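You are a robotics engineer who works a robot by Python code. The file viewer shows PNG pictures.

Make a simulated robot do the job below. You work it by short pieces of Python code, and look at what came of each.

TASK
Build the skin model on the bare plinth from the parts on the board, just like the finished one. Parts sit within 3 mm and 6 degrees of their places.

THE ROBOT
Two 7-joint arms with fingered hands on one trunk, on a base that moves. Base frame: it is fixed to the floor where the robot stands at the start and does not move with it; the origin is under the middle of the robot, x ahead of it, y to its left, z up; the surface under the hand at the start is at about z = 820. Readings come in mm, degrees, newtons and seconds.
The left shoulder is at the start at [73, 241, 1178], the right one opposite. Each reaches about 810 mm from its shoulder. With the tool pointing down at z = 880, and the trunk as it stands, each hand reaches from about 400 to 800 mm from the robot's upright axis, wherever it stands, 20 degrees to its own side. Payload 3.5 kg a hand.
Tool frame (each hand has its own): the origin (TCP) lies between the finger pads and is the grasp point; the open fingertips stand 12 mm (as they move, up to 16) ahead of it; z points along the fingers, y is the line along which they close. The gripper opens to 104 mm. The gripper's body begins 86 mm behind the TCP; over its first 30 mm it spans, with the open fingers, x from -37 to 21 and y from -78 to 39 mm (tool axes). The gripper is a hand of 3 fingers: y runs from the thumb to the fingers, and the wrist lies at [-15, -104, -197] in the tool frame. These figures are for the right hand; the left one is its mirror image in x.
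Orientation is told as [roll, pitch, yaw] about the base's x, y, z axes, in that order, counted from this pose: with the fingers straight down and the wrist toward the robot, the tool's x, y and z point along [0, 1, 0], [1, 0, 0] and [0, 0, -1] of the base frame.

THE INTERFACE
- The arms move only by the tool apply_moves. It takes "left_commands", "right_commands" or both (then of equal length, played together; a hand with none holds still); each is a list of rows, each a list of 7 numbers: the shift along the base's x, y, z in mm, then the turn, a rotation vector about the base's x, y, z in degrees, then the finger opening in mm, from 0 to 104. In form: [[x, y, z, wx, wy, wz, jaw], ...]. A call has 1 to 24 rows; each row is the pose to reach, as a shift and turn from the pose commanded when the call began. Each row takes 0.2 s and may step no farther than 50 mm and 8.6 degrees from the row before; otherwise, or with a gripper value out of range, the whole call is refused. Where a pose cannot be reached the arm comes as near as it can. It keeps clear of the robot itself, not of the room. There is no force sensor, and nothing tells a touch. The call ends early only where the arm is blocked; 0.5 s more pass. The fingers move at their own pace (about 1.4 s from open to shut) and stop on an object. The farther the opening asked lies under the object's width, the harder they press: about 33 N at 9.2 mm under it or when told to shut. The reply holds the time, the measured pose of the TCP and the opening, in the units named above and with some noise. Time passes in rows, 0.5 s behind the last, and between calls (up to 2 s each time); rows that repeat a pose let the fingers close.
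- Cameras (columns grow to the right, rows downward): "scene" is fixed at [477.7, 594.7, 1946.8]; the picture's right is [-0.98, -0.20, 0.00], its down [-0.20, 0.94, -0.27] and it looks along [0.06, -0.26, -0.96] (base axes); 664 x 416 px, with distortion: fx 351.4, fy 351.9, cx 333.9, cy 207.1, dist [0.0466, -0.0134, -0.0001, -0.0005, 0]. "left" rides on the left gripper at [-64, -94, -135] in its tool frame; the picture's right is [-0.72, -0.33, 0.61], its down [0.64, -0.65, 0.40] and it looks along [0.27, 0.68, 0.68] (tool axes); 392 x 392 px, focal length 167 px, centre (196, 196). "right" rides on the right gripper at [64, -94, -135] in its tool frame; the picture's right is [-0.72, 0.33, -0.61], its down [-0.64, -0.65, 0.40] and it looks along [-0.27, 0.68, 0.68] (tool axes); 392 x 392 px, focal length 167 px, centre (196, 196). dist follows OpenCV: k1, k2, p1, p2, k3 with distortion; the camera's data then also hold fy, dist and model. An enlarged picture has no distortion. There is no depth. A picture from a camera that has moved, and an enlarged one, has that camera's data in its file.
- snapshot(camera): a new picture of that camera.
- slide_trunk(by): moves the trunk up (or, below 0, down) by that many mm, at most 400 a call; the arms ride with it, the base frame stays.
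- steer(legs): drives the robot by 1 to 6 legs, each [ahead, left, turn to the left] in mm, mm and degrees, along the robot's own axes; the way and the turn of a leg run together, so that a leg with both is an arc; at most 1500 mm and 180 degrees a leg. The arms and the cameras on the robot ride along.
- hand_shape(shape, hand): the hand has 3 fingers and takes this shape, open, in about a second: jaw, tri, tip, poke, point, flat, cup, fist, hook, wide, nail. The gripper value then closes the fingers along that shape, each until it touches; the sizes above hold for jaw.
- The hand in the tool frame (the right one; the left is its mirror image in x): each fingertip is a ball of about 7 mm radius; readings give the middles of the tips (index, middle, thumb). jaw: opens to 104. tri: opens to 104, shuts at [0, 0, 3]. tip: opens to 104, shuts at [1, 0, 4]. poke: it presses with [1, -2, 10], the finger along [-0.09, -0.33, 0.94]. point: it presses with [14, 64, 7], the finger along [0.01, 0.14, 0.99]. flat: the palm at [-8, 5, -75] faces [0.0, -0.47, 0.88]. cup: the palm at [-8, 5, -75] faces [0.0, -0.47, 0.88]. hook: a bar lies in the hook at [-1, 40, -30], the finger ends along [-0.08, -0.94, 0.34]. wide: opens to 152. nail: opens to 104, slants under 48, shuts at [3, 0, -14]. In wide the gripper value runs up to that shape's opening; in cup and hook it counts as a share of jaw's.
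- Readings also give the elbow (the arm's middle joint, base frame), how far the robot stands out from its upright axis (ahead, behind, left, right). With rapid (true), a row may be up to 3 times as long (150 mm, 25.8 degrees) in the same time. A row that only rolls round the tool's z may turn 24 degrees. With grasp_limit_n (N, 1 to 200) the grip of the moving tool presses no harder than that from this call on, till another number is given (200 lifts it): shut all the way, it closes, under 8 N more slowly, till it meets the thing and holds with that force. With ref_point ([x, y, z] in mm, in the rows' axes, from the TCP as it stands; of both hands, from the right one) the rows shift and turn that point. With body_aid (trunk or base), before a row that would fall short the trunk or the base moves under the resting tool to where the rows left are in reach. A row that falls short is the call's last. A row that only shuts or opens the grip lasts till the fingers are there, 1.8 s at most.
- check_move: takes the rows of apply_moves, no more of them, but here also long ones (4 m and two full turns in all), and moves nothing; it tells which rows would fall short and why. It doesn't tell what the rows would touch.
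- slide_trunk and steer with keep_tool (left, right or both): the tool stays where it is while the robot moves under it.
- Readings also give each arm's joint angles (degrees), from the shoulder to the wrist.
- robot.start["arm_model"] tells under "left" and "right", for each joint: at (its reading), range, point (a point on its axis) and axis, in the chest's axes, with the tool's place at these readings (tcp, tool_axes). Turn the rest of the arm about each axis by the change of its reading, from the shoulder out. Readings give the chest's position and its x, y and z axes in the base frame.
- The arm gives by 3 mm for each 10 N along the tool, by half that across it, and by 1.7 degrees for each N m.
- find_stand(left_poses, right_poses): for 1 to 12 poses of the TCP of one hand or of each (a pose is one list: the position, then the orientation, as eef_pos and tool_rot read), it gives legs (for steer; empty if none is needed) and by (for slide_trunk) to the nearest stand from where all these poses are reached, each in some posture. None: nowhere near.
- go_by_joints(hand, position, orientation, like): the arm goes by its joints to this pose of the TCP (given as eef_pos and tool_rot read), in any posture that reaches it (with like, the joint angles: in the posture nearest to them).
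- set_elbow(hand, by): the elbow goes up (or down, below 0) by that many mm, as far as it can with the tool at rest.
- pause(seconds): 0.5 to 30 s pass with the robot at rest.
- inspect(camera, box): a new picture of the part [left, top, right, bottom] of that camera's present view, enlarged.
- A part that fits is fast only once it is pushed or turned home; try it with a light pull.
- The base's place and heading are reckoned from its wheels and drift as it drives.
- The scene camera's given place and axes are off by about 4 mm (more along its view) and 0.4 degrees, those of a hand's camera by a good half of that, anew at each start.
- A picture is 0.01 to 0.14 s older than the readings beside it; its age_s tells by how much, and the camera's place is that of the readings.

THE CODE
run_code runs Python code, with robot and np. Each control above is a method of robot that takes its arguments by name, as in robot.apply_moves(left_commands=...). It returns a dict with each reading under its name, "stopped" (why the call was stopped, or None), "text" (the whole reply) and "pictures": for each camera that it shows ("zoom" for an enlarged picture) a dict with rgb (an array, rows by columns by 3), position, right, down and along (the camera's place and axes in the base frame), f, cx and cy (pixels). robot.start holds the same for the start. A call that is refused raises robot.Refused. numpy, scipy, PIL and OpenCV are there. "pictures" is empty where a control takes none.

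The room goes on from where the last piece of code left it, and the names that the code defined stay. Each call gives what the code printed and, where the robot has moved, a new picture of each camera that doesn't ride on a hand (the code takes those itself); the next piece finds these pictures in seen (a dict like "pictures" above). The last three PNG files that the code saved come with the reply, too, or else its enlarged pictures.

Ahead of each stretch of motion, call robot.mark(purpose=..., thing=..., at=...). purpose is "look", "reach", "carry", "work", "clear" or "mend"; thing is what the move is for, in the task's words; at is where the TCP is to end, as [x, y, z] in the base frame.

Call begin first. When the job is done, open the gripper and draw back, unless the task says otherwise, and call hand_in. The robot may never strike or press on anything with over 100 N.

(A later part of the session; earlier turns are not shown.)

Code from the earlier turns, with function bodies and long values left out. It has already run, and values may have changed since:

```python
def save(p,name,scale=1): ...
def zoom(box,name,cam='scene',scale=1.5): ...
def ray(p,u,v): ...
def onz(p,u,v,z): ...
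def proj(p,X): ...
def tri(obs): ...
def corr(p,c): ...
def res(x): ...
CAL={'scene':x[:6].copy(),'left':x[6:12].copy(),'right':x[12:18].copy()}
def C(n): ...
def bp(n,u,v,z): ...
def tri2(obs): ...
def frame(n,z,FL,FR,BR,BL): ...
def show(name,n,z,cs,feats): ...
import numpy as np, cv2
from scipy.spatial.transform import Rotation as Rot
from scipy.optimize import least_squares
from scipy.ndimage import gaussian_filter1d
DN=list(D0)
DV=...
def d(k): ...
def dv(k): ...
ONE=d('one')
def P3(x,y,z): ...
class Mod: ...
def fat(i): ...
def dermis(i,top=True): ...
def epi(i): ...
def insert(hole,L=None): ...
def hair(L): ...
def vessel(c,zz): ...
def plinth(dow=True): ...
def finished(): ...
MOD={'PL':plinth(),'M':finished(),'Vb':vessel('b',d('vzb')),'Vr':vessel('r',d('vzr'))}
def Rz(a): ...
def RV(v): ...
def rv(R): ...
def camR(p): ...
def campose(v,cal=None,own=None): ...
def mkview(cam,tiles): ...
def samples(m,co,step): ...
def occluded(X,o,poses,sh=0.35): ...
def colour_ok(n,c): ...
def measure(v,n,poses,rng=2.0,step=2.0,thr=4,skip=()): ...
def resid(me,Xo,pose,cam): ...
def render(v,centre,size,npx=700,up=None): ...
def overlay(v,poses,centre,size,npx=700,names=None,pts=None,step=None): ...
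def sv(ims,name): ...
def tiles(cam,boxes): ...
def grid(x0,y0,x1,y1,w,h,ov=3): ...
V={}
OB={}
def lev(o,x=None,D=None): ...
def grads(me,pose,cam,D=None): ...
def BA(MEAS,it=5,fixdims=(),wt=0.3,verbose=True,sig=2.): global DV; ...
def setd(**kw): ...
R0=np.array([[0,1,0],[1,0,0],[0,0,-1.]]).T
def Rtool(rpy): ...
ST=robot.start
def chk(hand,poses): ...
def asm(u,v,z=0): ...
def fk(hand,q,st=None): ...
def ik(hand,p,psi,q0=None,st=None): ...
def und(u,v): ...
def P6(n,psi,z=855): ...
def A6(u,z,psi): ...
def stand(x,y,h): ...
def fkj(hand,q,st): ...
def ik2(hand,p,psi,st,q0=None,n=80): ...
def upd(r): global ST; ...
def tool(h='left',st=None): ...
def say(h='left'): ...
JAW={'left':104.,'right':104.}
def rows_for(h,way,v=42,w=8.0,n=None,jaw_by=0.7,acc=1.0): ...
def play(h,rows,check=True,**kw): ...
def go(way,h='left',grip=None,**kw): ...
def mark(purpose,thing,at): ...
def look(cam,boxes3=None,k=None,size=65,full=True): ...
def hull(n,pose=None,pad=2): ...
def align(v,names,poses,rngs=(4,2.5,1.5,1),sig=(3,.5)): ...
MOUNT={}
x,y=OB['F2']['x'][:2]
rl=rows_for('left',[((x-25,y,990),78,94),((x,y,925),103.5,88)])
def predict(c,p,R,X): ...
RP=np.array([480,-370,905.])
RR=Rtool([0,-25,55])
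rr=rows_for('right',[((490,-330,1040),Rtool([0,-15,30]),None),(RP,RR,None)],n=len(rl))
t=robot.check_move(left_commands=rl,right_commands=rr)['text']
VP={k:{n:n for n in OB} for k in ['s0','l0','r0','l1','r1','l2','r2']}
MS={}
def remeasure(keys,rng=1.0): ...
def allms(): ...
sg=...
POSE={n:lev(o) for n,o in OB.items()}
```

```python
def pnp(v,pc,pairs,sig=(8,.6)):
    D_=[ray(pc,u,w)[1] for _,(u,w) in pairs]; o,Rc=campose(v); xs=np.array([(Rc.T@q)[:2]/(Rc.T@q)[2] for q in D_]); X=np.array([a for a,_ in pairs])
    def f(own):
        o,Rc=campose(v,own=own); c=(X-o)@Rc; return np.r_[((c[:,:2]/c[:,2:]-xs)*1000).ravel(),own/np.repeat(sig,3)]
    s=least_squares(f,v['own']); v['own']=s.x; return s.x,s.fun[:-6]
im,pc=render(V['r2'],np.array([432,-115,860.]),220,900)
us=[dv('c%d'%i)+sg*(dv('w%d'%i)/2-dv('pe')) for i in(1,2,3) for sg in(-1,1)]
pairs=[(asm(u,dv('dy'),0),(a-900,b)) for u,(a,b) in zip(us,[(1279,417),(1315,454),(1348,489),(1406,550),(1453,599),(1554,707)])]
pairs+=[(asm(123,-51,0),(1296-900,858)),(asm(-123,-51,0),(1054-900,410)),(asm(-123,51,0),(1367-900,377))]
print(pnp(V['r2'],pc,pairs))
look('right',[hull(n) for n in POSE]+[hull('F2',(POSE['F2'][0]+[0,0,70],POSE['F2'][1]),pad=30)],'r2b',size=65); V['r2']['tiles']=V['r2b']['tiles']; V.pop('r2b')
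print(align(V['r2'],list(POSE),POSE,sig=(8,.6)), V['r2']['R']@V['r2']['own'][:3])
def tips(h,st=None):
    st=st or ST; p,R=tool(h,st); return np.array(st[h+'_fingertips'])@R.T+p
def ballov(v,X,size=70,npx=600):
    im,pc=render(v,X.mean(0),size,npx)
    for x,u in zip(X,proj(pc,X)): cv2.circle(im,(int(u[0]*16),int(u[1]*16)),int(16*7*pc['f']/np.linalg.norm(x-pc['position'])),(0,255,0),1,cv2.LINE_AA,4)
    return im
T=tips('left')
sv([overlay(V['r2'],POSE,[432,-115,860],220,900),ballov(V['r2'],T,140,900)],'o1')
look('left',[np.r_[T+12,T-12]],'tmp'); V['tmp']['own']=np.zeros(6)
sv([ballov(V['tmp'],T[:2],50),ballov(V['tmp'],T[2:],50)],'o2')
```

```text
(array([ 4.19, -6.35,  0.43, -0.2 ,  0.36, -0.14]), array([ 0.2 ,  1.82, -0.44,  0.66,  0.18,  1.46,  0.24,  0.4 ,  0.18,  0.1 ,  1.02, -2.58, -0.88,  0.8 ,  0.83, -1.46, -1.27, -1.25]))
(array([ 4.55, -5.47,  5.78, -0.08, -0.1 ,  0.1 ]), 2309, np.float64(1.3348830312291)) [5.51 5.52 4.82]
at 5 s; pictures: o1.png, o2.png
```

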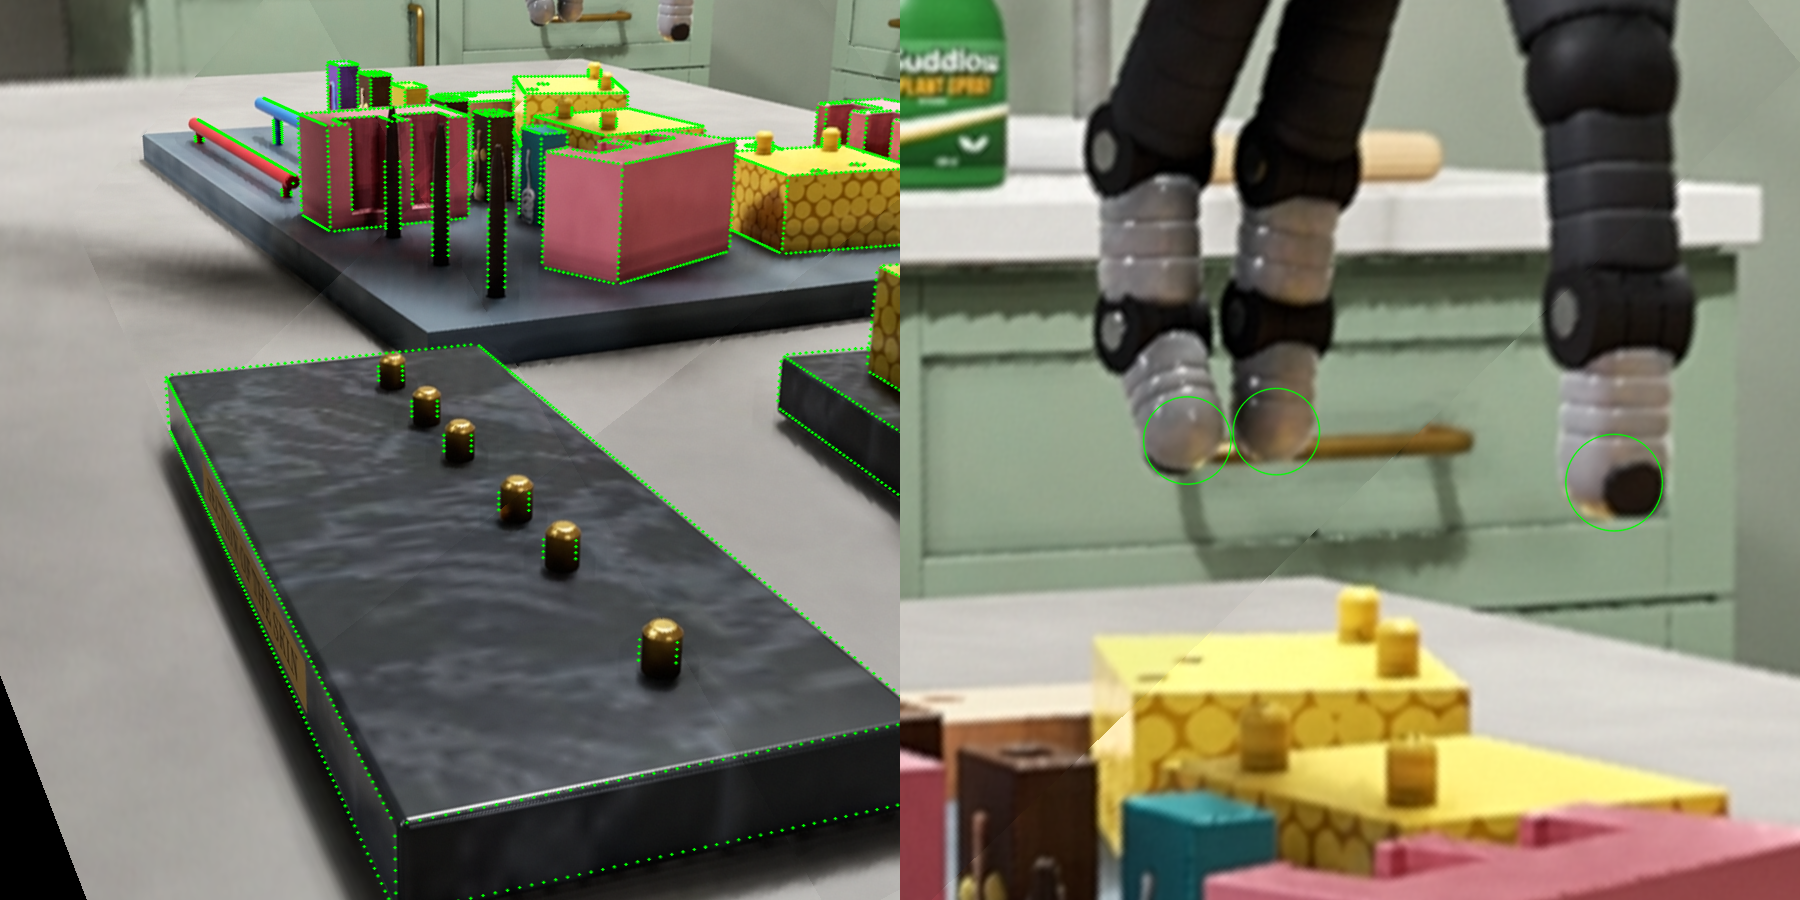

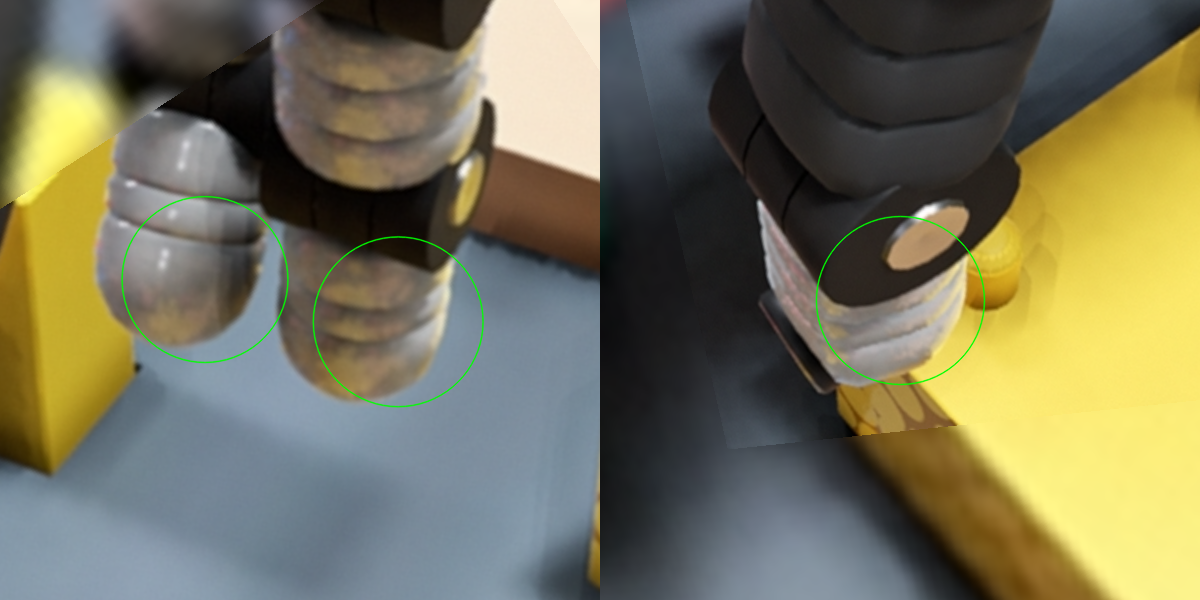

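```python
for rng in(1.5,1.0,0.8):
    remeasure(VP,rng); sg=BA(allms(),fixdims=('c2',),verbose=rng<.9)
for k in VP: print(k,V[k]['own'])
print({k:round(float(a),2) for k,a in zip(DN,DV)},sg[1:3])
POSE={n:lev(o) for n,o in OB.items()}; print(OB['F2']['x'],OB['PL']['x'])
V['tmp']['own']=np.zeros(6)
look('scene',[np.r_[T+20,T-20],np.r_[tips('right')+20,tips('right')-20]],'tmps')
sv([ballov(V['tmp'],T[:2],50,450),ballov(V['tmp'],T[2:],50,450),ballov(V['r2'],T,110,450),ballov(V['tmps'],T,110,450)],'o2')
```

```text
n 19131 mad 0.6970693548896463
scene [-5.05 -1.32  4.14 -0.37  0.74  0.29] [0.74 0.74 2.12 0.03 0.03 0.05]
left [ 0.17  3.98 -4.21  0.18  0.12 -0.08] [0.82 0.65 1.08 0.07 0.07 0.07]
right [ 1.94  1.41  2.6  -0.09  0.1  -0.08] [1.17 0.73 1.02 0.08 0.08 0.07]
s0 [-0. -0.  0. -0.  0.  0.]
l0 [ 0.37 -0.74  0.67  0.1  -0.09  0.17]
r0 [ 0.46 -0.14  0.02 -0.07  0.02 -0.08]
l1 [ 0.21  0.22  0.12 -0.12 -0.1  -0.11]
r1 [-0.07  0.05 -0.05  0.03 -0.05 -0.07]
l2 [-0.22 -0.03 -0.22  0.13  0.13  0.07]
r2 [ 0.13  0.01  0.1  -0.04  0.07  0.07]
{'one': 1.0, 'zb': 835.23, 'zp': 841.59, 'w1': 61.8, 'w2': 69.76, 'w3': 77.78, 'Df': 59.88, 'Hf': 33.71, 'Dd': 39.68, 'Hd': 47.77, 'He': 15.7, 'De': 39.92, 'pe': 13.94, 'py': 19.03, 'pr': 3.87, 'ph': 9.0, 'kx': 14.98, 'kw': 23.02, 'ky0': -17.2, 'ky1': -2.01, 'ww': 18.07, 'kz': 5.0, 'ex': 14.98, 'ey': -9.44, 'er': 4.51, 'iw': 21.33, 'id': 13.42, 'ih': 42.66, 'ir': 4.2, 'hh': 57.0, 'hr': 3.25, 'vr': 3.92, 'vl': 199.82, 'vzb': 20.08, 'vzr': 9.97, 'lr': 2.32, 'Lp': 248.83, 'Dp': 103.44, 'Hp': 18.83, 'dy': 12.33, 'dr': 3.44, 'dh': 9.0, 'c1': -74.83, 'c2': -8.0, 'c3': 66.68, 'hbx': 64.02, 'hby': -15.25, 'hrx': 88.03, 'hry': -24.2, 'sx': 6.84, 'sy': 5.53, 'fy': -0.6, 'ddy': 9.99, 'edy': 10.19, 'mzb': 18.98, 'mzr': 8.89, 'mh': 45.5, 'mvb': -0.71, 'mvr':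 -1.19} [1.25 1.25]
[619.52 281.69 103.28] [ 430.29 -120.16  -85.27]
at 5 s; pictures: o2.png
```

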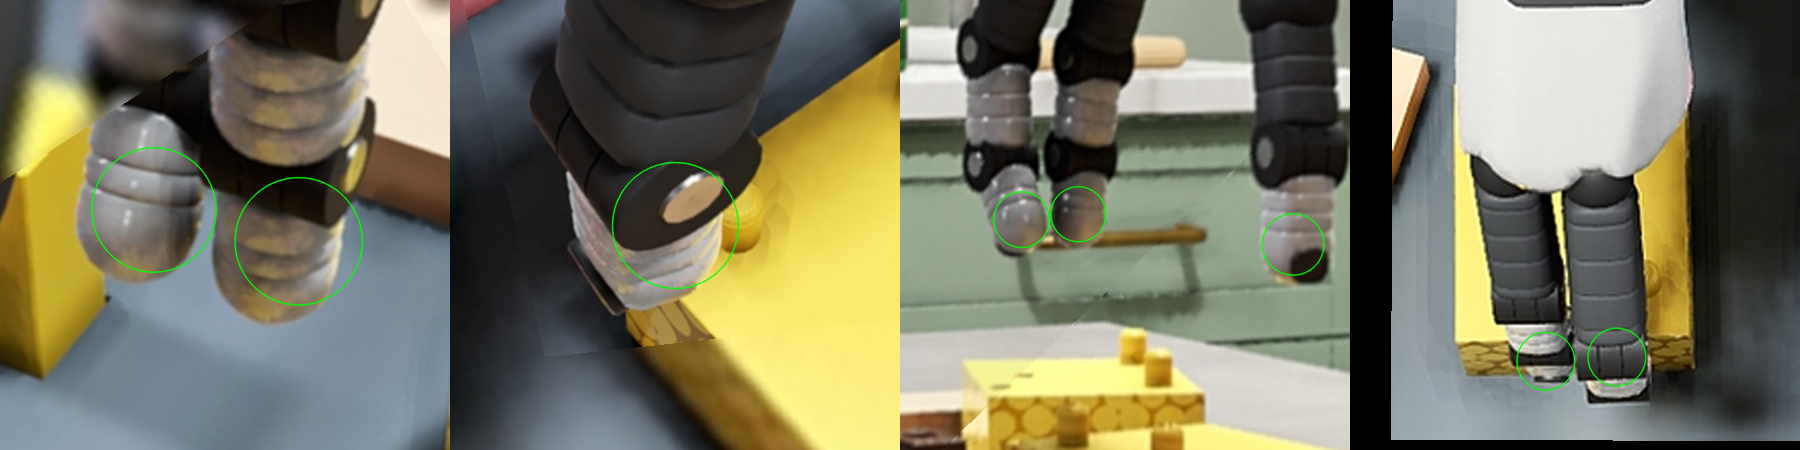

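```python
src4=r'''
_Rm=np.array([[-0.72,-0.3252,0.6131],[0.6396,-0.6538,0.4043],[0.2694,0.6832,0.6788]]).T
U,_,W=np.linalg.svd(_Rm); _Rm=U@W; _S=np.diag([-1,1,1.])
MOUNT={'left':(np.array([-64,-94.3,-134.8]),_Rm),'right':(np.array([64,-94.3,-134.8]),_S@_Rm@_S)}
TP={}; MSTAT=[]
def vtool(v,true=False):
    R=v['R']@MOUNT[v['cam']][1].T; p=v['p']-R@MOUNT[v['cam']][0]
    if true:
        c=CAL[v['cam']]; o0,R0_=campose(v,own=np.zeros(6)); o1,R1=campose(v); dR=R1@R0_.T; return o1+dR@(p-o0),dR@R
    return p,R
def tool(h='left',st=None):
    key=(h,ST['time_s'])
    if key not in TP:
        v=mkview(h,[robot.snapshot(camera=h)['pictures'][h]]); TP[key]=vtool(v); p,R=TP[key]
        MSTAT.append((h,np.r_[R.T@(np.array(ST[h+'_eef_pos'])-p),rv(R.T@Rtool(ST[h+'_tool_rot']))]))
    return TP[key]
def rpy(R): return Rot.from_matrix(R@R0.T).as_euler('xyz',degrees=True)
def say(h='left'):
    p,R=tool(h); print('t',ST['time_s'],h,p,rpy(R),'jaw',ST[h+'_grip_width'],ST[h+'_fingertips'],'q',np.round(ST[h+'_joint angles']).astype(int).tolist(),'base',ST['robot x, y, heading'],'chest z',ST['chest position'][2])
def chain(rows,more):
    "append rows given relative to the last row"
    l=np.array(rows[-1]); out=list(rows)
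    for m in more: out.append([float(a) for a in np.r_[l[:3]+m[:3],(rv(RV(m[3:6])@RV(l[3:6])) if np.any(m[3:6]) else l[3:6]),m[6]]])
    return out
def gpose(n,dpsi,u=0,v=0,z=0,pose=None):
    p,R=pose or POSE[n]; return p+R@np.array([u,v,z]), np.degrees(np.arctan2(R[1,0],R[0,0]))+dpsi
'''
open('vis4.py','w').write(src4); exec(src4)
say()
g,psi=gpose('F2',0,0,4,26); print(g,psi)
mark('reach','middle fat block',g)
rows=rows_for('left',[(g+[0,0,30],psi,None),(g,psi,None)],v=25)
rows=chain(rows,[[0,0,0,0,0,0,0]])
r=play('left',rows,grasp_limit_n=20); say()
v=look('left',[hull('F2')],'tmp'); sv([overlay(v,POSE,POSE['F2'][0]+[0,0,20],130,800,['F2'])],'o1')
```

```text
t 5.1 left [615.8  284.29 924.99] [ -0.08  -0.29 103.49] jaw 84.5 [[-6.3, 51.3, 4.2], [10.9, 50.7, 4.8], [-0.1, -50.6, 3.6]] q [100, 50, -102, 78, 73, -110, 146] base [-1.8, -2.6, -16.9] chest z 1179.8
[615.63 280.77 861.23] 103.28449472724591
t 7.6 left [617.89 279.57 861.63] [  0.04   0.31 103.46] jaw 64.0 [[-6.3, 39.7, 4.1], [11.2, 40.6, 3.9], [0.5, -39.3, 3.4]] q [92, 48, -102, 74, 71, -104, 148] base [-1.8, -2.6, -16.9] chest z 1179.8
at 8 s; pictures: scene, o1.png
```

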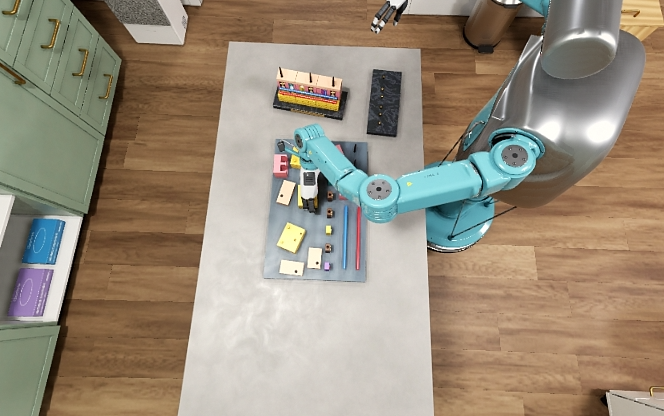

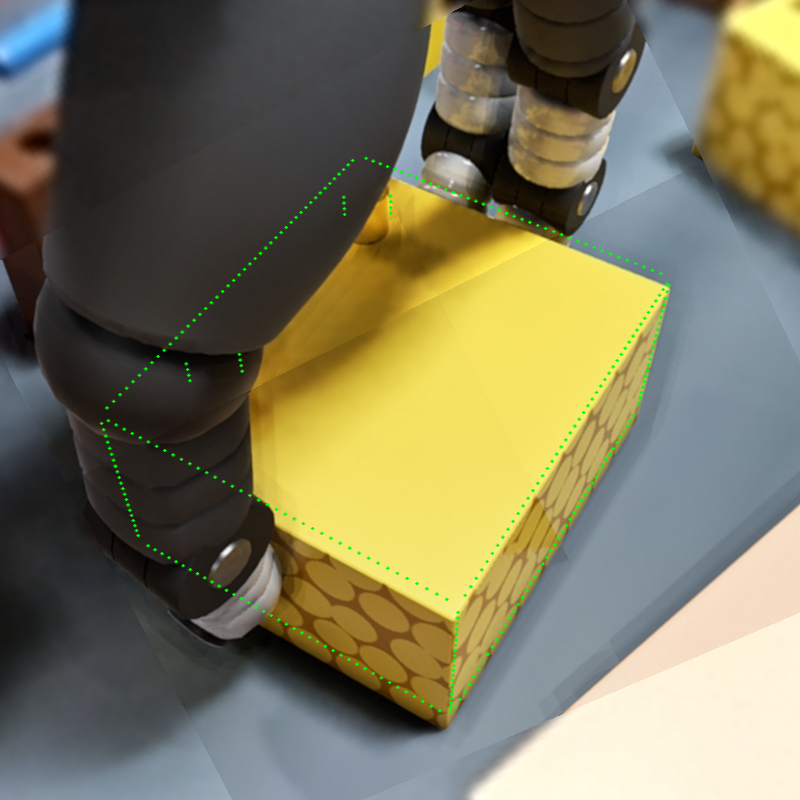

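```python
src5=r'''
def fitobj(n,views,poses,pose0,rngs=(3,2,1.2,0.8),sig=(3,2),skip=(),step=1.5,prior=None,vw=None,verbose=True):
    p,R=pose0[0].copy(),pose0[1].copy(); pr=prior or pose0; s=np.repeat(sig,3) if len(sig)==2 else np.array(sig,float)
    for rng in rngs:
        P=dict(poses); P[n]=(p,R); ms=[(v,measure(v,n,P,rng=rng,step=step,skip=skip),1 if vw is None else vw[i]) for i,v in enumerate(views)]; ms=[m for m in ms if m[1] is not None]
        for it in range(6):
            H=np.diag(1/s**2); g=np.r_[p-pr[0],rv(R@pr[1].T)]/s**2
            for v,me,k in ms:
                r,gw,gr,gc=grads(me,(p,R),campose(v)); J=np.c_[gw,gr]; w=k*.3/(1+(r/max(1,1.5*rng if it<3 else rng))**2); H+=J.T@(J*w[:,None]); g=g+J.T@(w*r)
            dx=-np.linalg.solve(H,g); p=p+dx[:3]; R=RV(dx[3:])@R
    if verbose: print(' fit',n,[(v['cam'][0],len(me['w']),round(1.48*float(np.median(np.abs(grads(me,(p,R),campose(v))[0]))),2)) for v,me,k in ms],'sd',np.sqrt(np.diag(np.linalg.inv(H))))
    return p,R
def rel(a,b):
    "pose b in the frame of a"
    return a[1].T@(b[0]-a[0]),a[1].T@b[1]
def comp(a,b): return a[0]+a[1]@b[0],a[1]@b[1]
def inv(a): return -a[1].T@a[0],a[1].T
def p6(a): return np.r_[a[0],Rot.from_matrix(a[1]).as_euler('xyz',degrees=True)]
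def handmask(v,h=None):
    "mask of the own hand in a hand camera: capsules from palm to tips"
    m=np.zeros((784,784),np.uint8); T=np.array(v['st'][v['cam']+'_fingertips']); mp,mR=MOUNT[v['cam']]; c=CAL[v['cam']]; o=mp+mR@c[:3]; R=mR@RV(c[3:]); sx=1 if v['cam']=='left' else -1
    def ball(X,r):
        q=(X-o)@R
        if q[2]>5: cv2.circle(m,tuple(((q[:2]/q[2]*167.1+196)*2).astype(int).tolist()),int(r*334/q[2]*np.linalg.norm(q)/q[2]),1,-1)
    for i,t in enumerate(T):
        ball(t,7.5)
    v['mask']=m>0
'''
open('vis5.py','w').write(src5); exec(src5)
st=[n for n in POSE if n not in('F2','M','PL')]
v=look('left',[hull(n) for n in st+['F2']],'l3',size=98); print(align(v,st,POSE))
h=fitobj('F2',[v],POSE,POSE['F2']); print(p6(h),p6(POSE['F2'])); print(p6(rel(vtool(v,True),h)))
print(MSTAT)
sv([overlay(v,{**POSE,'F2':h},POSE['F2'][0]+[0,0,20],200,800)],'o1')
```

```text
(array([-0.66,  0.89,  1.01,  0.26, -0.05,  0.12]), 958, np.float64(0.8444233883257892))
 fit F2 [('l', 200, 0.42)] sd [0.09 0.16 0.22 0.14 0.11 0.07]
[619.65 280.23 835.36   0.26  -0.13 102.94] [619.52 281.69 835.23   0.     0.   103.28]
[  -2.89   -0.69   25.97 -179.81    0.26   90.31]
[('left', array([-0.56,  0.2 , -1.41, -0.01,  0.08, -0.11])), ('left', array([ 1.51,  0.08, -0.47, -0.01,  0.06, -0.04]))]
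at 8 s; pictures: o1.png
```

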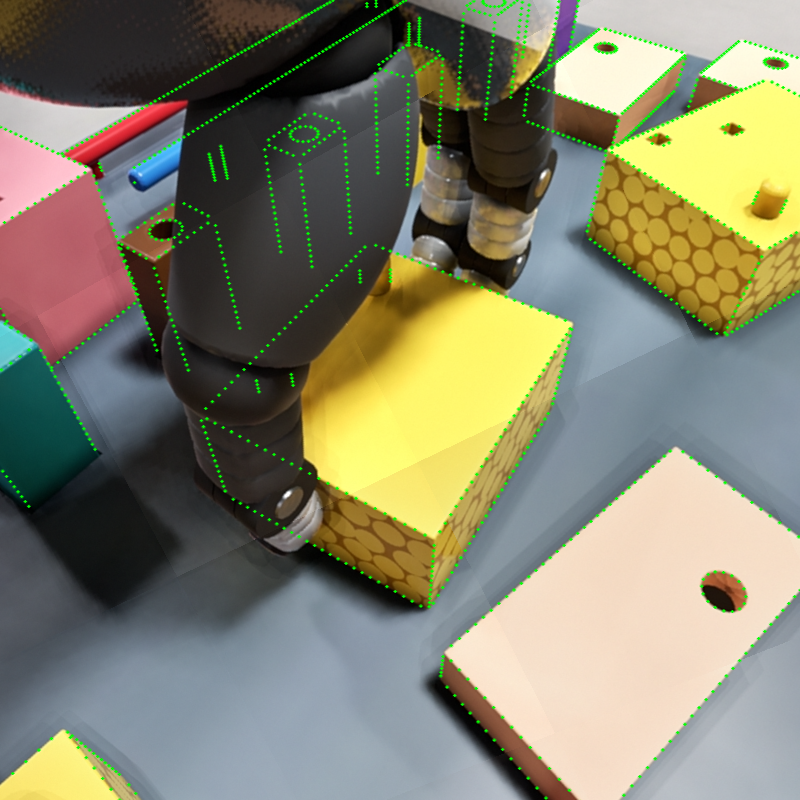

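```python
OWN=np.array([.6,.6,.6,.13,.13,.13])
HELD=rel(vtool(V['l3'],True),h)
def ortho(v,pose,us,vs,z,res=.1):
    u=np.arange(*us,res);w=np.arange(*vs,res); U,W_=np.meshgrid(u,w); X=np.stack([U,W_,np.full_like(U,z)],-1)@pose[1].T+pose[0]; o,Rc=campose(v); c=(X-o)@Rc; x=c[...,:2]/c[...,2:]
    im=np.zeros(U.shape+(3,),np.uint8)
    for t in sorted(v['tiles'],key=lambda t:t['f']):
        q=(x*t['f']+[t['cx']-.5,t['cy']-.5]).astype(np.float32); hh,ww=t['rgb'].shape[:2]; m=(q[...,0]>1)&(q[...,0]<ww-2)&(q[...,1]>1)&(q[...,1]<hh-2)
        im[m]=cv2.remap(t['rgb'],q[...,0],q[...,1],cv2.INTER_CUBIC)[m]
    return im,u,w
def edgepos(v,pose,us,v0,z,r=3):
    im,u,w=ortho(v,pose,us,(v0-r,v0+r),z); pr=im.astype(float).mean(1); g=np.linalg.norm(gaussian_filter1d(pr,2,axis=0,order=1),axis=1); return round(float(w[g.argmax()]),2)
for k in ('s0','r0','r1'):
    print(k,'bare edges',[(edgepos(V[k],POSE['PL'],us,-52,-1),edgepos(V[k],POSE['PL'],us,52,-1)) for us in [(-40,-10),(20,50),(60,90)]])
    out=[]
    for u0 in us:
        pass
us=[dv('c%d'%i)+sg*(dv('w%d'%i)/2-dv('pe')) for i in(1,2,3) for sg in(-1,1)]
ims=[]
for k in ('s0','r0','r1'):
    out=[];row=[]
    for u0 in us:
        im,u,w=ortho(V[k],POSE['PL'],(u0-8,u0+8-1e-6),(4,20),10.5); f=im.astype(float); m=(f[...,0]-f[...,2]>18)|(f.sum(2)>500); row.append(im[::-1])
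        if m.sum()>300: out.append((round(float(u[np.where(m)[1]].mean()),1),round(float(w[np.where(m)[0]].mean()),2)))
    print(k,out); ims.append(np.hstack([r[:160,:160] for r in row]))
sv(np.vstack(ims),'o1')
print('model',[(edgepos(V['r1'],POSE['M'],(108,120),s*52,-1)) for s in(-1,1)],[edgepos(V['r1'],POSE['M'],(85,102),s,z,2) for s,z in [(-30,33.7),(30,97.2)]])
sv([overlay(V['r1'],POSE,comp(POSE['M'],(np.array([105,0,20.]),np.eye(3)))[0],130,900,['M'])],'o2')
```

```text
s0 bare edges [(-51.8, 51.9), (-51.9, 51.8), (-51.9, 51.8)]
r0 bare edges [(-52.0, 51.8), (-55.0, 51.6), (-55.0, 51.6)]
r1 bare edges [(-51.8, 51.8), (-51.9, 51.7), (-51.9, 51.7)]
s0 [(-93.3, 12.55), (-59.3, 12.73), (-30.9, 12.77), (11.7, 12.43), (40.4, 12.53), (90.3, 12.39)]
r0 [(-92.1, 12.39), (-58.4, 12.37), (-29.9, 12.43), (12.1, 12.14), (41.1, 12.09), (91.0, 12.06)]
r1 [(-90.7, 12.3), (-56.9, 12.31), (-28.4, 12.25), (13.1, 12.22), (41.5, 12.17), (91.1, 12.19)]
model [-51.1, 49.9] [-30.4, 29.8]
at 8 s; pictures: o1.png, o2.png
```

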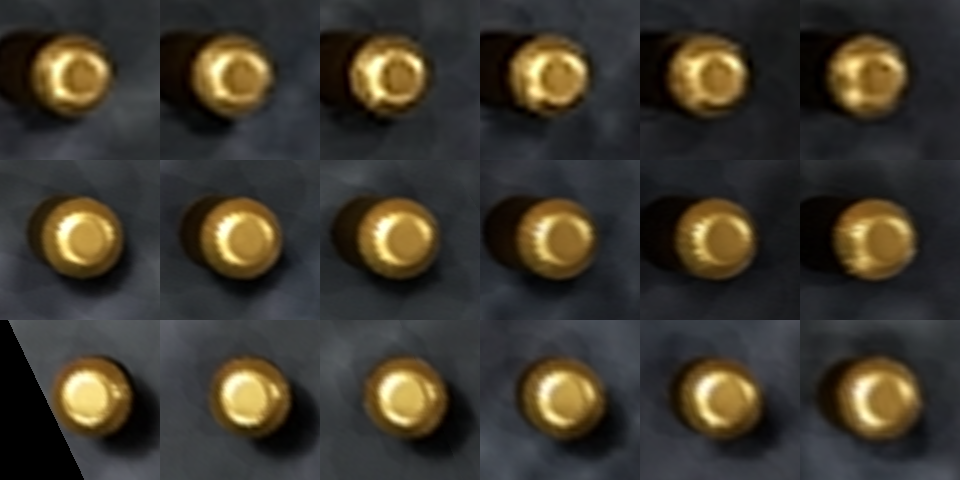

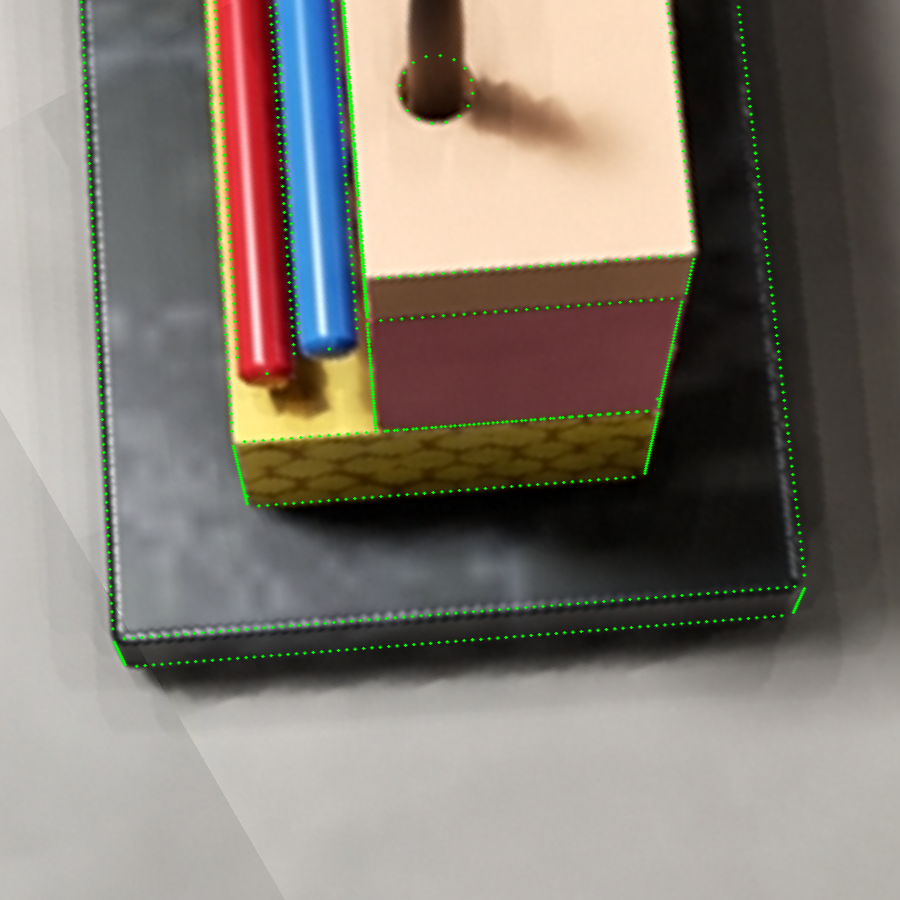

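```python
src6=r'''
def plinth(dow=True):
    m=Mod(); b=1.5*ONE; x=d('Lp')/2;y=d('Dp')/2
    m.box+=[(P3(-x,-y+b,-d('Hp')),P3(x,y-b,-b)),(P3(-x+b,-y,-d('Hp')),P3(x-b,y,-b)),(P3(-x+b,-y+b,-d('Hp')),P3(x-b,y-b,0))]
    c=[(-x+b,-y+b),(x-b,-y+b),(x-b,y-b),(-x+b,y-b)]
    for i in range(4):
        m.cyl.append((P3(*c[i],-b),P3(*c[(i+1)%4],-b),b,'bev')); m.cyl.append((P3(*c[i],-3*ONE),P3(*c[i],-15*ONE),b,'bev'))
    if dow:
        for i in(1,2,3):
            for sg in(-1,1): m.post(d('c%d'%i)+sg*(d('w%d'%i)/2-d('pe')),d('dy'),4*ONE,8*ONE,d('dr'))
    return m
MOD['PL']=plinth(); MOD['M']=finished()
CMD={}
def tool(h='left',st=None):
    key=(h,ST['time_s'])
    if key not in TP:
        v=mkview(h,[robot.snapshot(camera=h)['pictures'][h]]); p,R=vtool(v); p2=np.array(ST[h+'_eef_pos']); R2=Rtool(ST[h+'_tool_rot'])
        MSTAT.append((h,np.r_[R.T@(p2-p),rv(R.T@R2)])); TP[key]=((p+p2)/2,RV(rv(R2@R.T)/2)@R)
    return TP[key]
def slot(n,col=None):
    "target pose of a part on the bare plinth"
    Hf,Hd,He=dv('Hf'),dv('Hd'),dv('He'); c=lambda i: dv('c%d'%i)
    if n[0]=='F': o=(c(int(n[1])),0,0)
    elif n[0]=='D': o=(c(int(n[1])),10,Hf)
    elif n[0]=='E': o=(c(int(n[1])),10,Hf+Hd)
    elif n=='Vr': o=(0,dv('hry'),Hf+dv('mzr'))
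    elif n=='Vb': o=(0,dv('hby'),Hf+dv('mzb'))
    return comp(lev(OB['PL']),(np.array(o,float),np.eye(3)))
'''
open('vis6.py','w').write(src6); exec(src6)
setd(Lp=250,Dp=104,dr=3.9,fy=0,dy=12.1)
VP['l3']={n:n for n in OB if n!='F2'}; V['l3']['extra']={'F2':h}
for rng in(1.0,0.8):
    remeasure(VP,rng); sg=BA(allms(),fixdims=('c2','dr'),verbose=rng<.9)
print({k:round(float(a),2) for k,a in zip(DN,DV)}); POSE={n:lev(o) for n,o in OB.items()}; print(OB['PL']['x'])
h=fitobj('F2',[V['l3']],POSE,h); HELD=rel(vtool(V['l3'],True),h); print(p6(HELD))
tg=slot('F2'); tp=comp((tg[0]+[0,0,19],tg[1]),inv(HELD)); print(tp[0],rpy(tp[1]))
p,R=tool()
mark('carry','middle fat block',tp[0]-[0,0,19])
go([(p+[0,0,35],103,None),(p+[-12,-15,85],88,None)],v=30,acc=.7)
rows=rows_for('left',[((560,150,965),35,None),((465,-50,945),-55,None),(tp[0]+[0,0,18],rpy(tp[1])[2]+2,None),(tp[0],rpy(tp[1])[2],None)],w=8.5)
print(len(rows),robot.check_move(left_commands=rows[:24])['text'])
```

```text
n 19404 mad 0.6553189975811463
scene [-5.59 -0.94  4.07 -0.36  0.76  0.29] [0.82 0.76 2.19 0.03 0.03 0.06]
left [-0.14  3.98 -3.86  0.25  0.1  -0.04] [0.86 0.68 1.11 0.08 0.07 0.08]
right [ 1.89  0.91  2.65 -0.1   0.1  -0.1 ] [1.21 0.83 1.1  0.09 0.09 0.09]
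{'one': 1.0, 'zb': 835.4, 'zp': 841.75, 'w1': 61.81, 'w2': 69.78, 'w3': 77.78, 'Df': 59.88, 'Hf': 33.71, 'Dd': 39.66, 'Hd': 47.76, 'He': 15.7, 'De': 39.91, 'pe': 13.97, 'py': 19.01, 'pr': 3.88, 'ph': 9.02, 'kx': 14.98, 'kw': 23.03, 'ky0': -17.2, 'ky1': -2.0, 'ww': 18.07, 'kz': 4.99, 'ex': 15.0, 'ey': -9.44, 'er': 4.51, 'iw': 21.33, 'id': 13.43, 'ih': 42.64, 'ir': 4.18, 'hh': 57.01, 'hr': 3.25, 'vr': 3.92, 'vl': 199.77, 'vzb': 20.06, 'vzr': 9.88, 'lr': 2.32, 'Lp': 249.25, 'Dp': 103.77, 'Hp': 18.0, 'dy': 12.2, 'dr': 3.9, 'dh': 9.0, 'c1': -74.75, 'c2': -8.0, 'c3': 66.67, 'hbx': 64.01, 'hby': -15.31, 'hrx': 87.98, 'hry': -24.26, 'sx': 6.8, 'sy': 5.52, 'fy': -0.39, 'ddy': 9.94, 'edy': 10.14, 'mzb': 19.08, 'mzr': 9.02, 'mh': 45.5, 'mvb': -0.67, 'mvr': -1.12}
[ 430.61 -120.48  -85.28]
 fit F2 [('l', 201, 0.4)] sd [0.09 0.15 0.22 0.14 0.11 0.07]
[  -2.66   -0.13   25.93 -179.8     0.31   90.37]
[ 432.71 -112.54  886.67] [ -0.2    0.31 -84.91]
t 9.0 left [604.47 264.2  946.36] [-0.3  -0.16 87.94] jaw 62.5 [[-6.3, 39.7, 4.1], [11.2, 40.6, 3.9], [0.5, -39.3, 3.4]] q [102, 54, -101, 91, 68, -110, 139] base [-1.8, -2.6, -16.9] chest z 1181.0
23 every row is in reach
left fingertips at the last pose, as now bent (base frame): [[430.0, -152.0, 883.0], [447.0, -152.0, 883.0], [429.0, -73.0, 883.0]]
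at 9 s; pictures: scene
```

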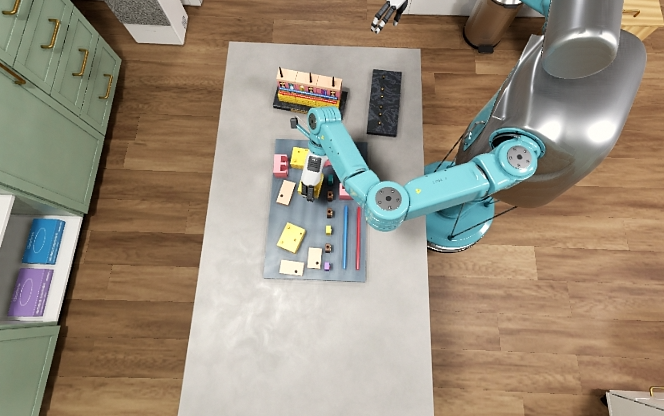

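```python
play('left',rows); say()
POSE.pop('F2')
def survey(n,near,tag,stat=None,rfit=True,skip=(),sig=(2,1.5),rsize=65,rngs=(3,2,1.2,0.8)):
    "pictures of the held part n and its surroundings; returns its pose"
    global HELD
    h0=comp(tool(),HELD); P={**POSE,n:h0}; stat=stat or list(POSE)
    vl=look('left',[hull(n,h0,6)]+[hull(k) for k in near],'l'+tag); handmask(vl)
    extra=look('left',[hull(k) for k in stat if k not in near],size=130); vl['tiles']+=extra['tiles']
    print(' left',align(vl,stat,P,rngs=(3,2,1.2,.8),sig=(1,.2)))
    vr=look('right',[hull(n,h0,6)]+[hull(k) for k in near],'r'+tag,size=rsize); vr['tiles']+=look('right',[hull(k) for k in stat if k not in near],size=98)['tiles']
    print(' right',align(vr,stat,P,rngs=(3,2,1.2,.8),sig=(1,.2)))
    T=vtool(vl,True); h0=comp(T,HELD)
    h=fitobj(n,[vl,vr] if rfit else [vl],POSE,h0,sig=sig,skip=skip,rngs=rngs); H2=rel(T,h); print(' in hand',p6(H2),'was',p6(HELD)); HELD=H2
    for k in('l'+tag,'r'+tag): VP[k]={a:KEY.get(a,a) for a in POSE}; V[k]['extra']={n:h}
    print(' tool true',T[0],rpy(T[1]),'read',tool()[0])
    return h,T,vl,vr
KEY={}
h,T,vl,vr=survey('F2',['PL'],'4')
print('part vs slot',p6(rel(slot('F2'),h)))
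print(p6(rel(slot('F2'),fitobj('F2',[vl],POSE,h))),p6(rel(slot('F2'),fitobj('F2',[vr],POSE,h))))
P={**POSE,'F2':h}; sv([overlay(vl,P,h[0],190,900),overlay(vr,P,h[0],150,900)],'o1')
```

```text
t 14.0 left [ 432.14 -112.4   886.63] [ -0.17  -0.42 -85.12] jaw 62.5 [[-6.3, 39.7, 4.1], [11.2, 40.6, 3.9], [0.5, -39.3, 3.4]] q [99, 32, -110, 110, 72, -35, 18] base [-1.8, -2.6, -16.9] chest z 1182.4
 left (array([-0.81, -1.34, -0.85,  0.03,  0.15, -0.34]), 704, np.float64(1.441545802942483))
 right (array([-0.66, -0.02, -2.81, -0.2 ,  0.09,  0.15]), 1441, np.float64(1.112040148262523))
 fit F2 [('l', 188, 0.91), ('r', 206, 1.24)] sd [0.04 0.06 0.04 0.08 0.07 0.06]
 in hand [  -1.75    0.1    27.55 -177.35   -0.17   90.53] was [  -2.66   -0.13   25.93 -179.8     0.31   90.37]
 tool true [ 430.71 -112.8   887.84] [ -0.58  -0.45 -84.98] read [ 432.14 -112.4   886.63]
part vs slot [ 0.67 -1.29 18.56  2.08 -0.28 -0.24]
 fit F2 [('l', 190, 0.55)] sd [0.07 0.15 0.22 0.15 0.1  0.07]
 fit F2 [('r', 215, 0.51)] sd [0.09 0.43 0.15 0.1  0.09 0.08]
[ 0.35 -1.42 19.44  1.86 -0.42 -0.19] [-0.13 -1.5  18.36  1.9  -0.18 -0.64]
at 14 s; pictures: scene, o1.png
```

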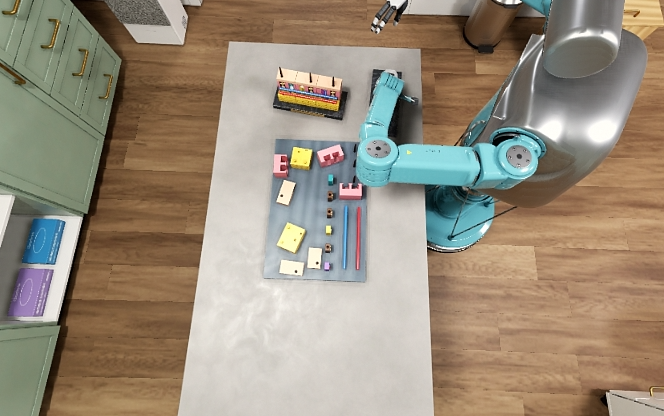

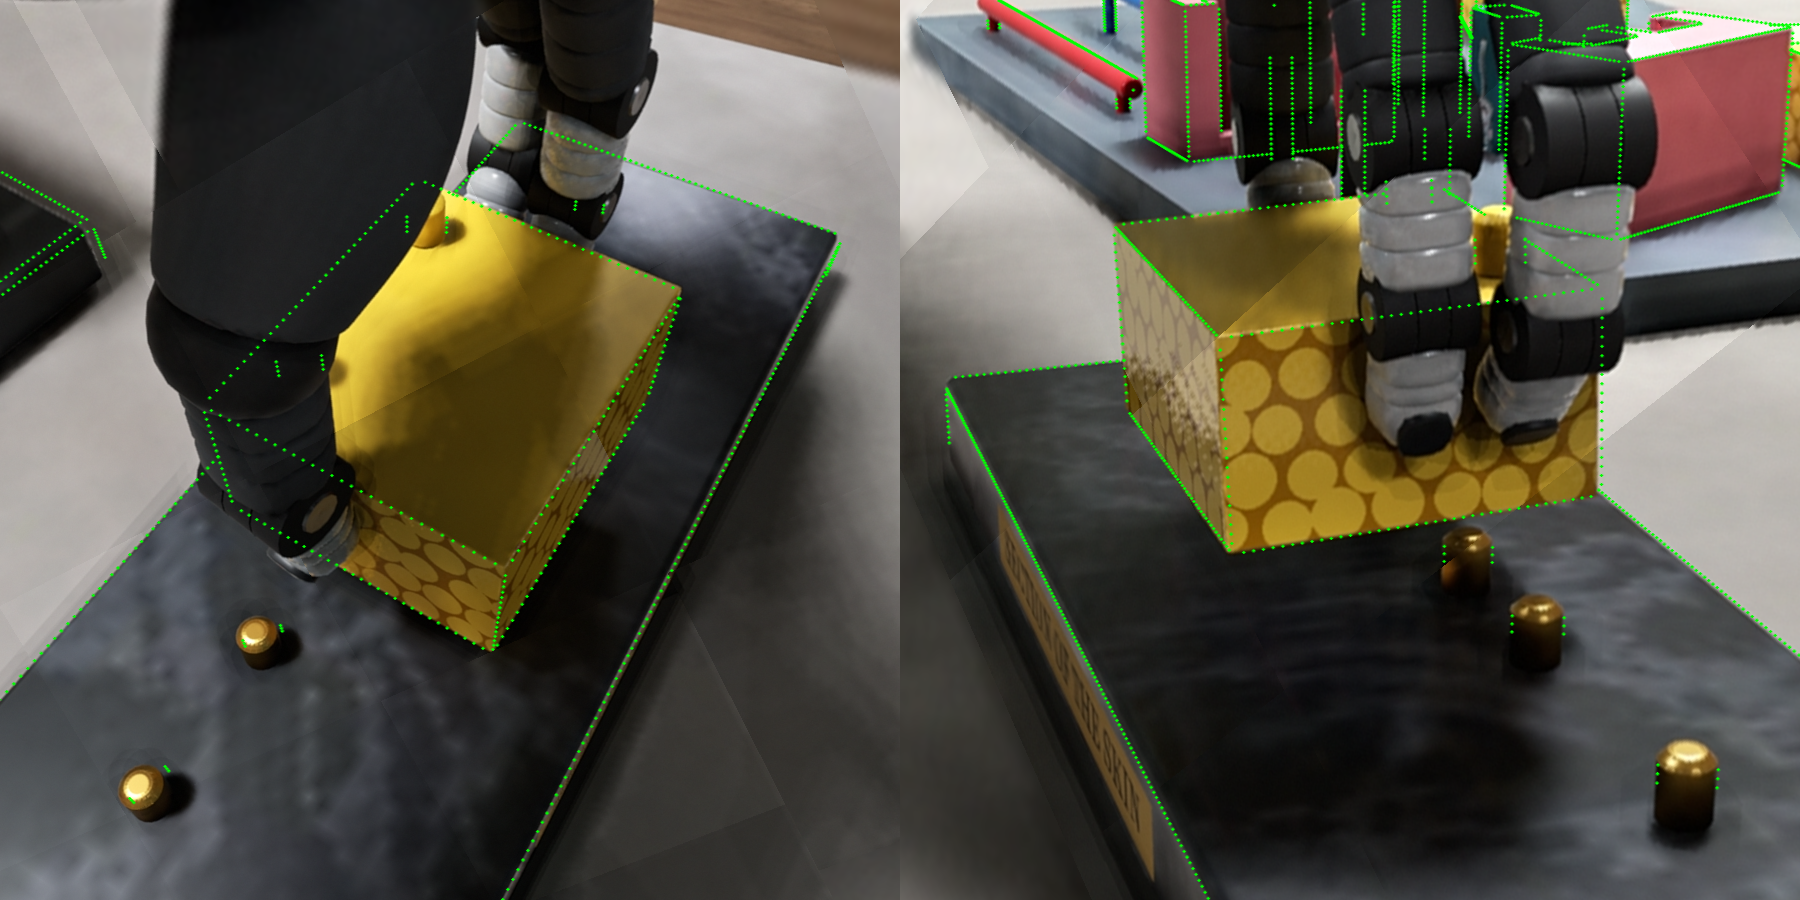

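```python
def refit(keys,rngs=(1.5,1.0,.8),verbose=True):
    global POSE
    for rng in rngs:
        remeasure(keys,rng); BA(allms(),fixdims=FIX,verbose=False,it=3)
    POSE={n:lev(OB[KEY.get(n,n)]) for n in POSE}
    if verbose:
        print('cal',CAL['left'],CAL['right'],'zb,zp',DV[1:3],'PL',OB['PL']['x'])
        for k in keys: print(' ',k,V[k]['own'],{n:(len(me['w']),round(1.48*float(np.median(np.abs(grads(me,lev(OB[key]),campose(V[k]))[0]))),1)) for _,n,key,me in MS[k] if len(me['w'])>30})
FIX=('c2','dr')
refit(['l4','r4'],(2.5,1.5,1,.8)); refit(list(VP),(1,.8),verbose=False); refit(['l4','r4'],(.8,))
h=fitobj('F2',[vl,vr],POSE,h)
print('part vs slot',p6(rel(slot('F2'),h)))
print(p6(rel(slot('F2'),fitobj('F2',[vl],POSE,h))),p6(rel(slot('F2'),fitobj('F2',[vr],POSE,h))))
P={**POSE,'F2':h}; sv([overlay(vl,P,asm(-70,0,0),150,900),overlay(vr,P,asm(50,0,0),130,900)],'o1')
```

```text
cal [-0.58  3.43 -4.32  0.24  0.1  -0.14] [ 2.18  0.66  1.86 -0.11  0.12 -0.07] zb,zp [835.93 842.27] PL [ 431.14 -120.23  -85.24]
  l4 [-0.46 -0.45 -0.65  0.04  0.03 -0.21] {'PL': (214, 1.5), 'M': (639, 1.4)}
  r4 [ 0.06 -0.05 -1.63 -0.16  0.03  0.09] {'F1': (107, 0.9), 'F3': (78, 0.9), 'D1': (68, 1.6), 'D2': (98, 0.9), 'D3': (97, 1.0), 'Vb': (49, 1.2), 'Vr': (85, 0.4), 'PL': (253, 1.0), 'M': (794, 1.1)}
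cal [-0.51  3.39 -4.31  0.23  0.08 -0.14] [ 2.36  0.87  1.64 -0.09  0.12 -0.07] zb,zp [835.84 842.21] PL [ 431.32 -120.24  -85.22]
  l4 [-0.52 -0.33 -0.52  0.04  0.02 -0.2 ] {'PL': (215, 1.3), 'M': (629, 1.4)}
  r4 [ 0.08 -0.12 -1.15 -0.16  0.02  0.08] {'F1': (109, 1.0), 'F3': (76, 1.0), 'D1': (67, 1.6), 'D2': (99, 0.7), 'D3': (97, 1.1), 'Vb': (49, 1.2), 'Vr': (86, 0.3), 'PL': (255, 0.8), 'M': (794, 1.1)}
 fit F2 [('l', 189, 0.79), ('r', 214, 0.95)] sd [0.04 0.06 0.04 0.08 0.07 0.05]
part vs slot [ 0.56 -1.37 18.59  2.07 -0.31 -0.35]
 fit F2 [('l', 190, 0.54)] sd [0.07 0.15 0.22 0.15 0.1  0.07]
 fit F2 [('r', 215, 0.51)] sd [0.09 0.43 0.15 0.1  0.09 0.08]
[ 0.4  -1.41 19.1   2.01 -0.53 -0.22] [-0.01 -1.47 18.44  1.94 -0.24 -0.63]
at 14 s; pictures: o1.png
```

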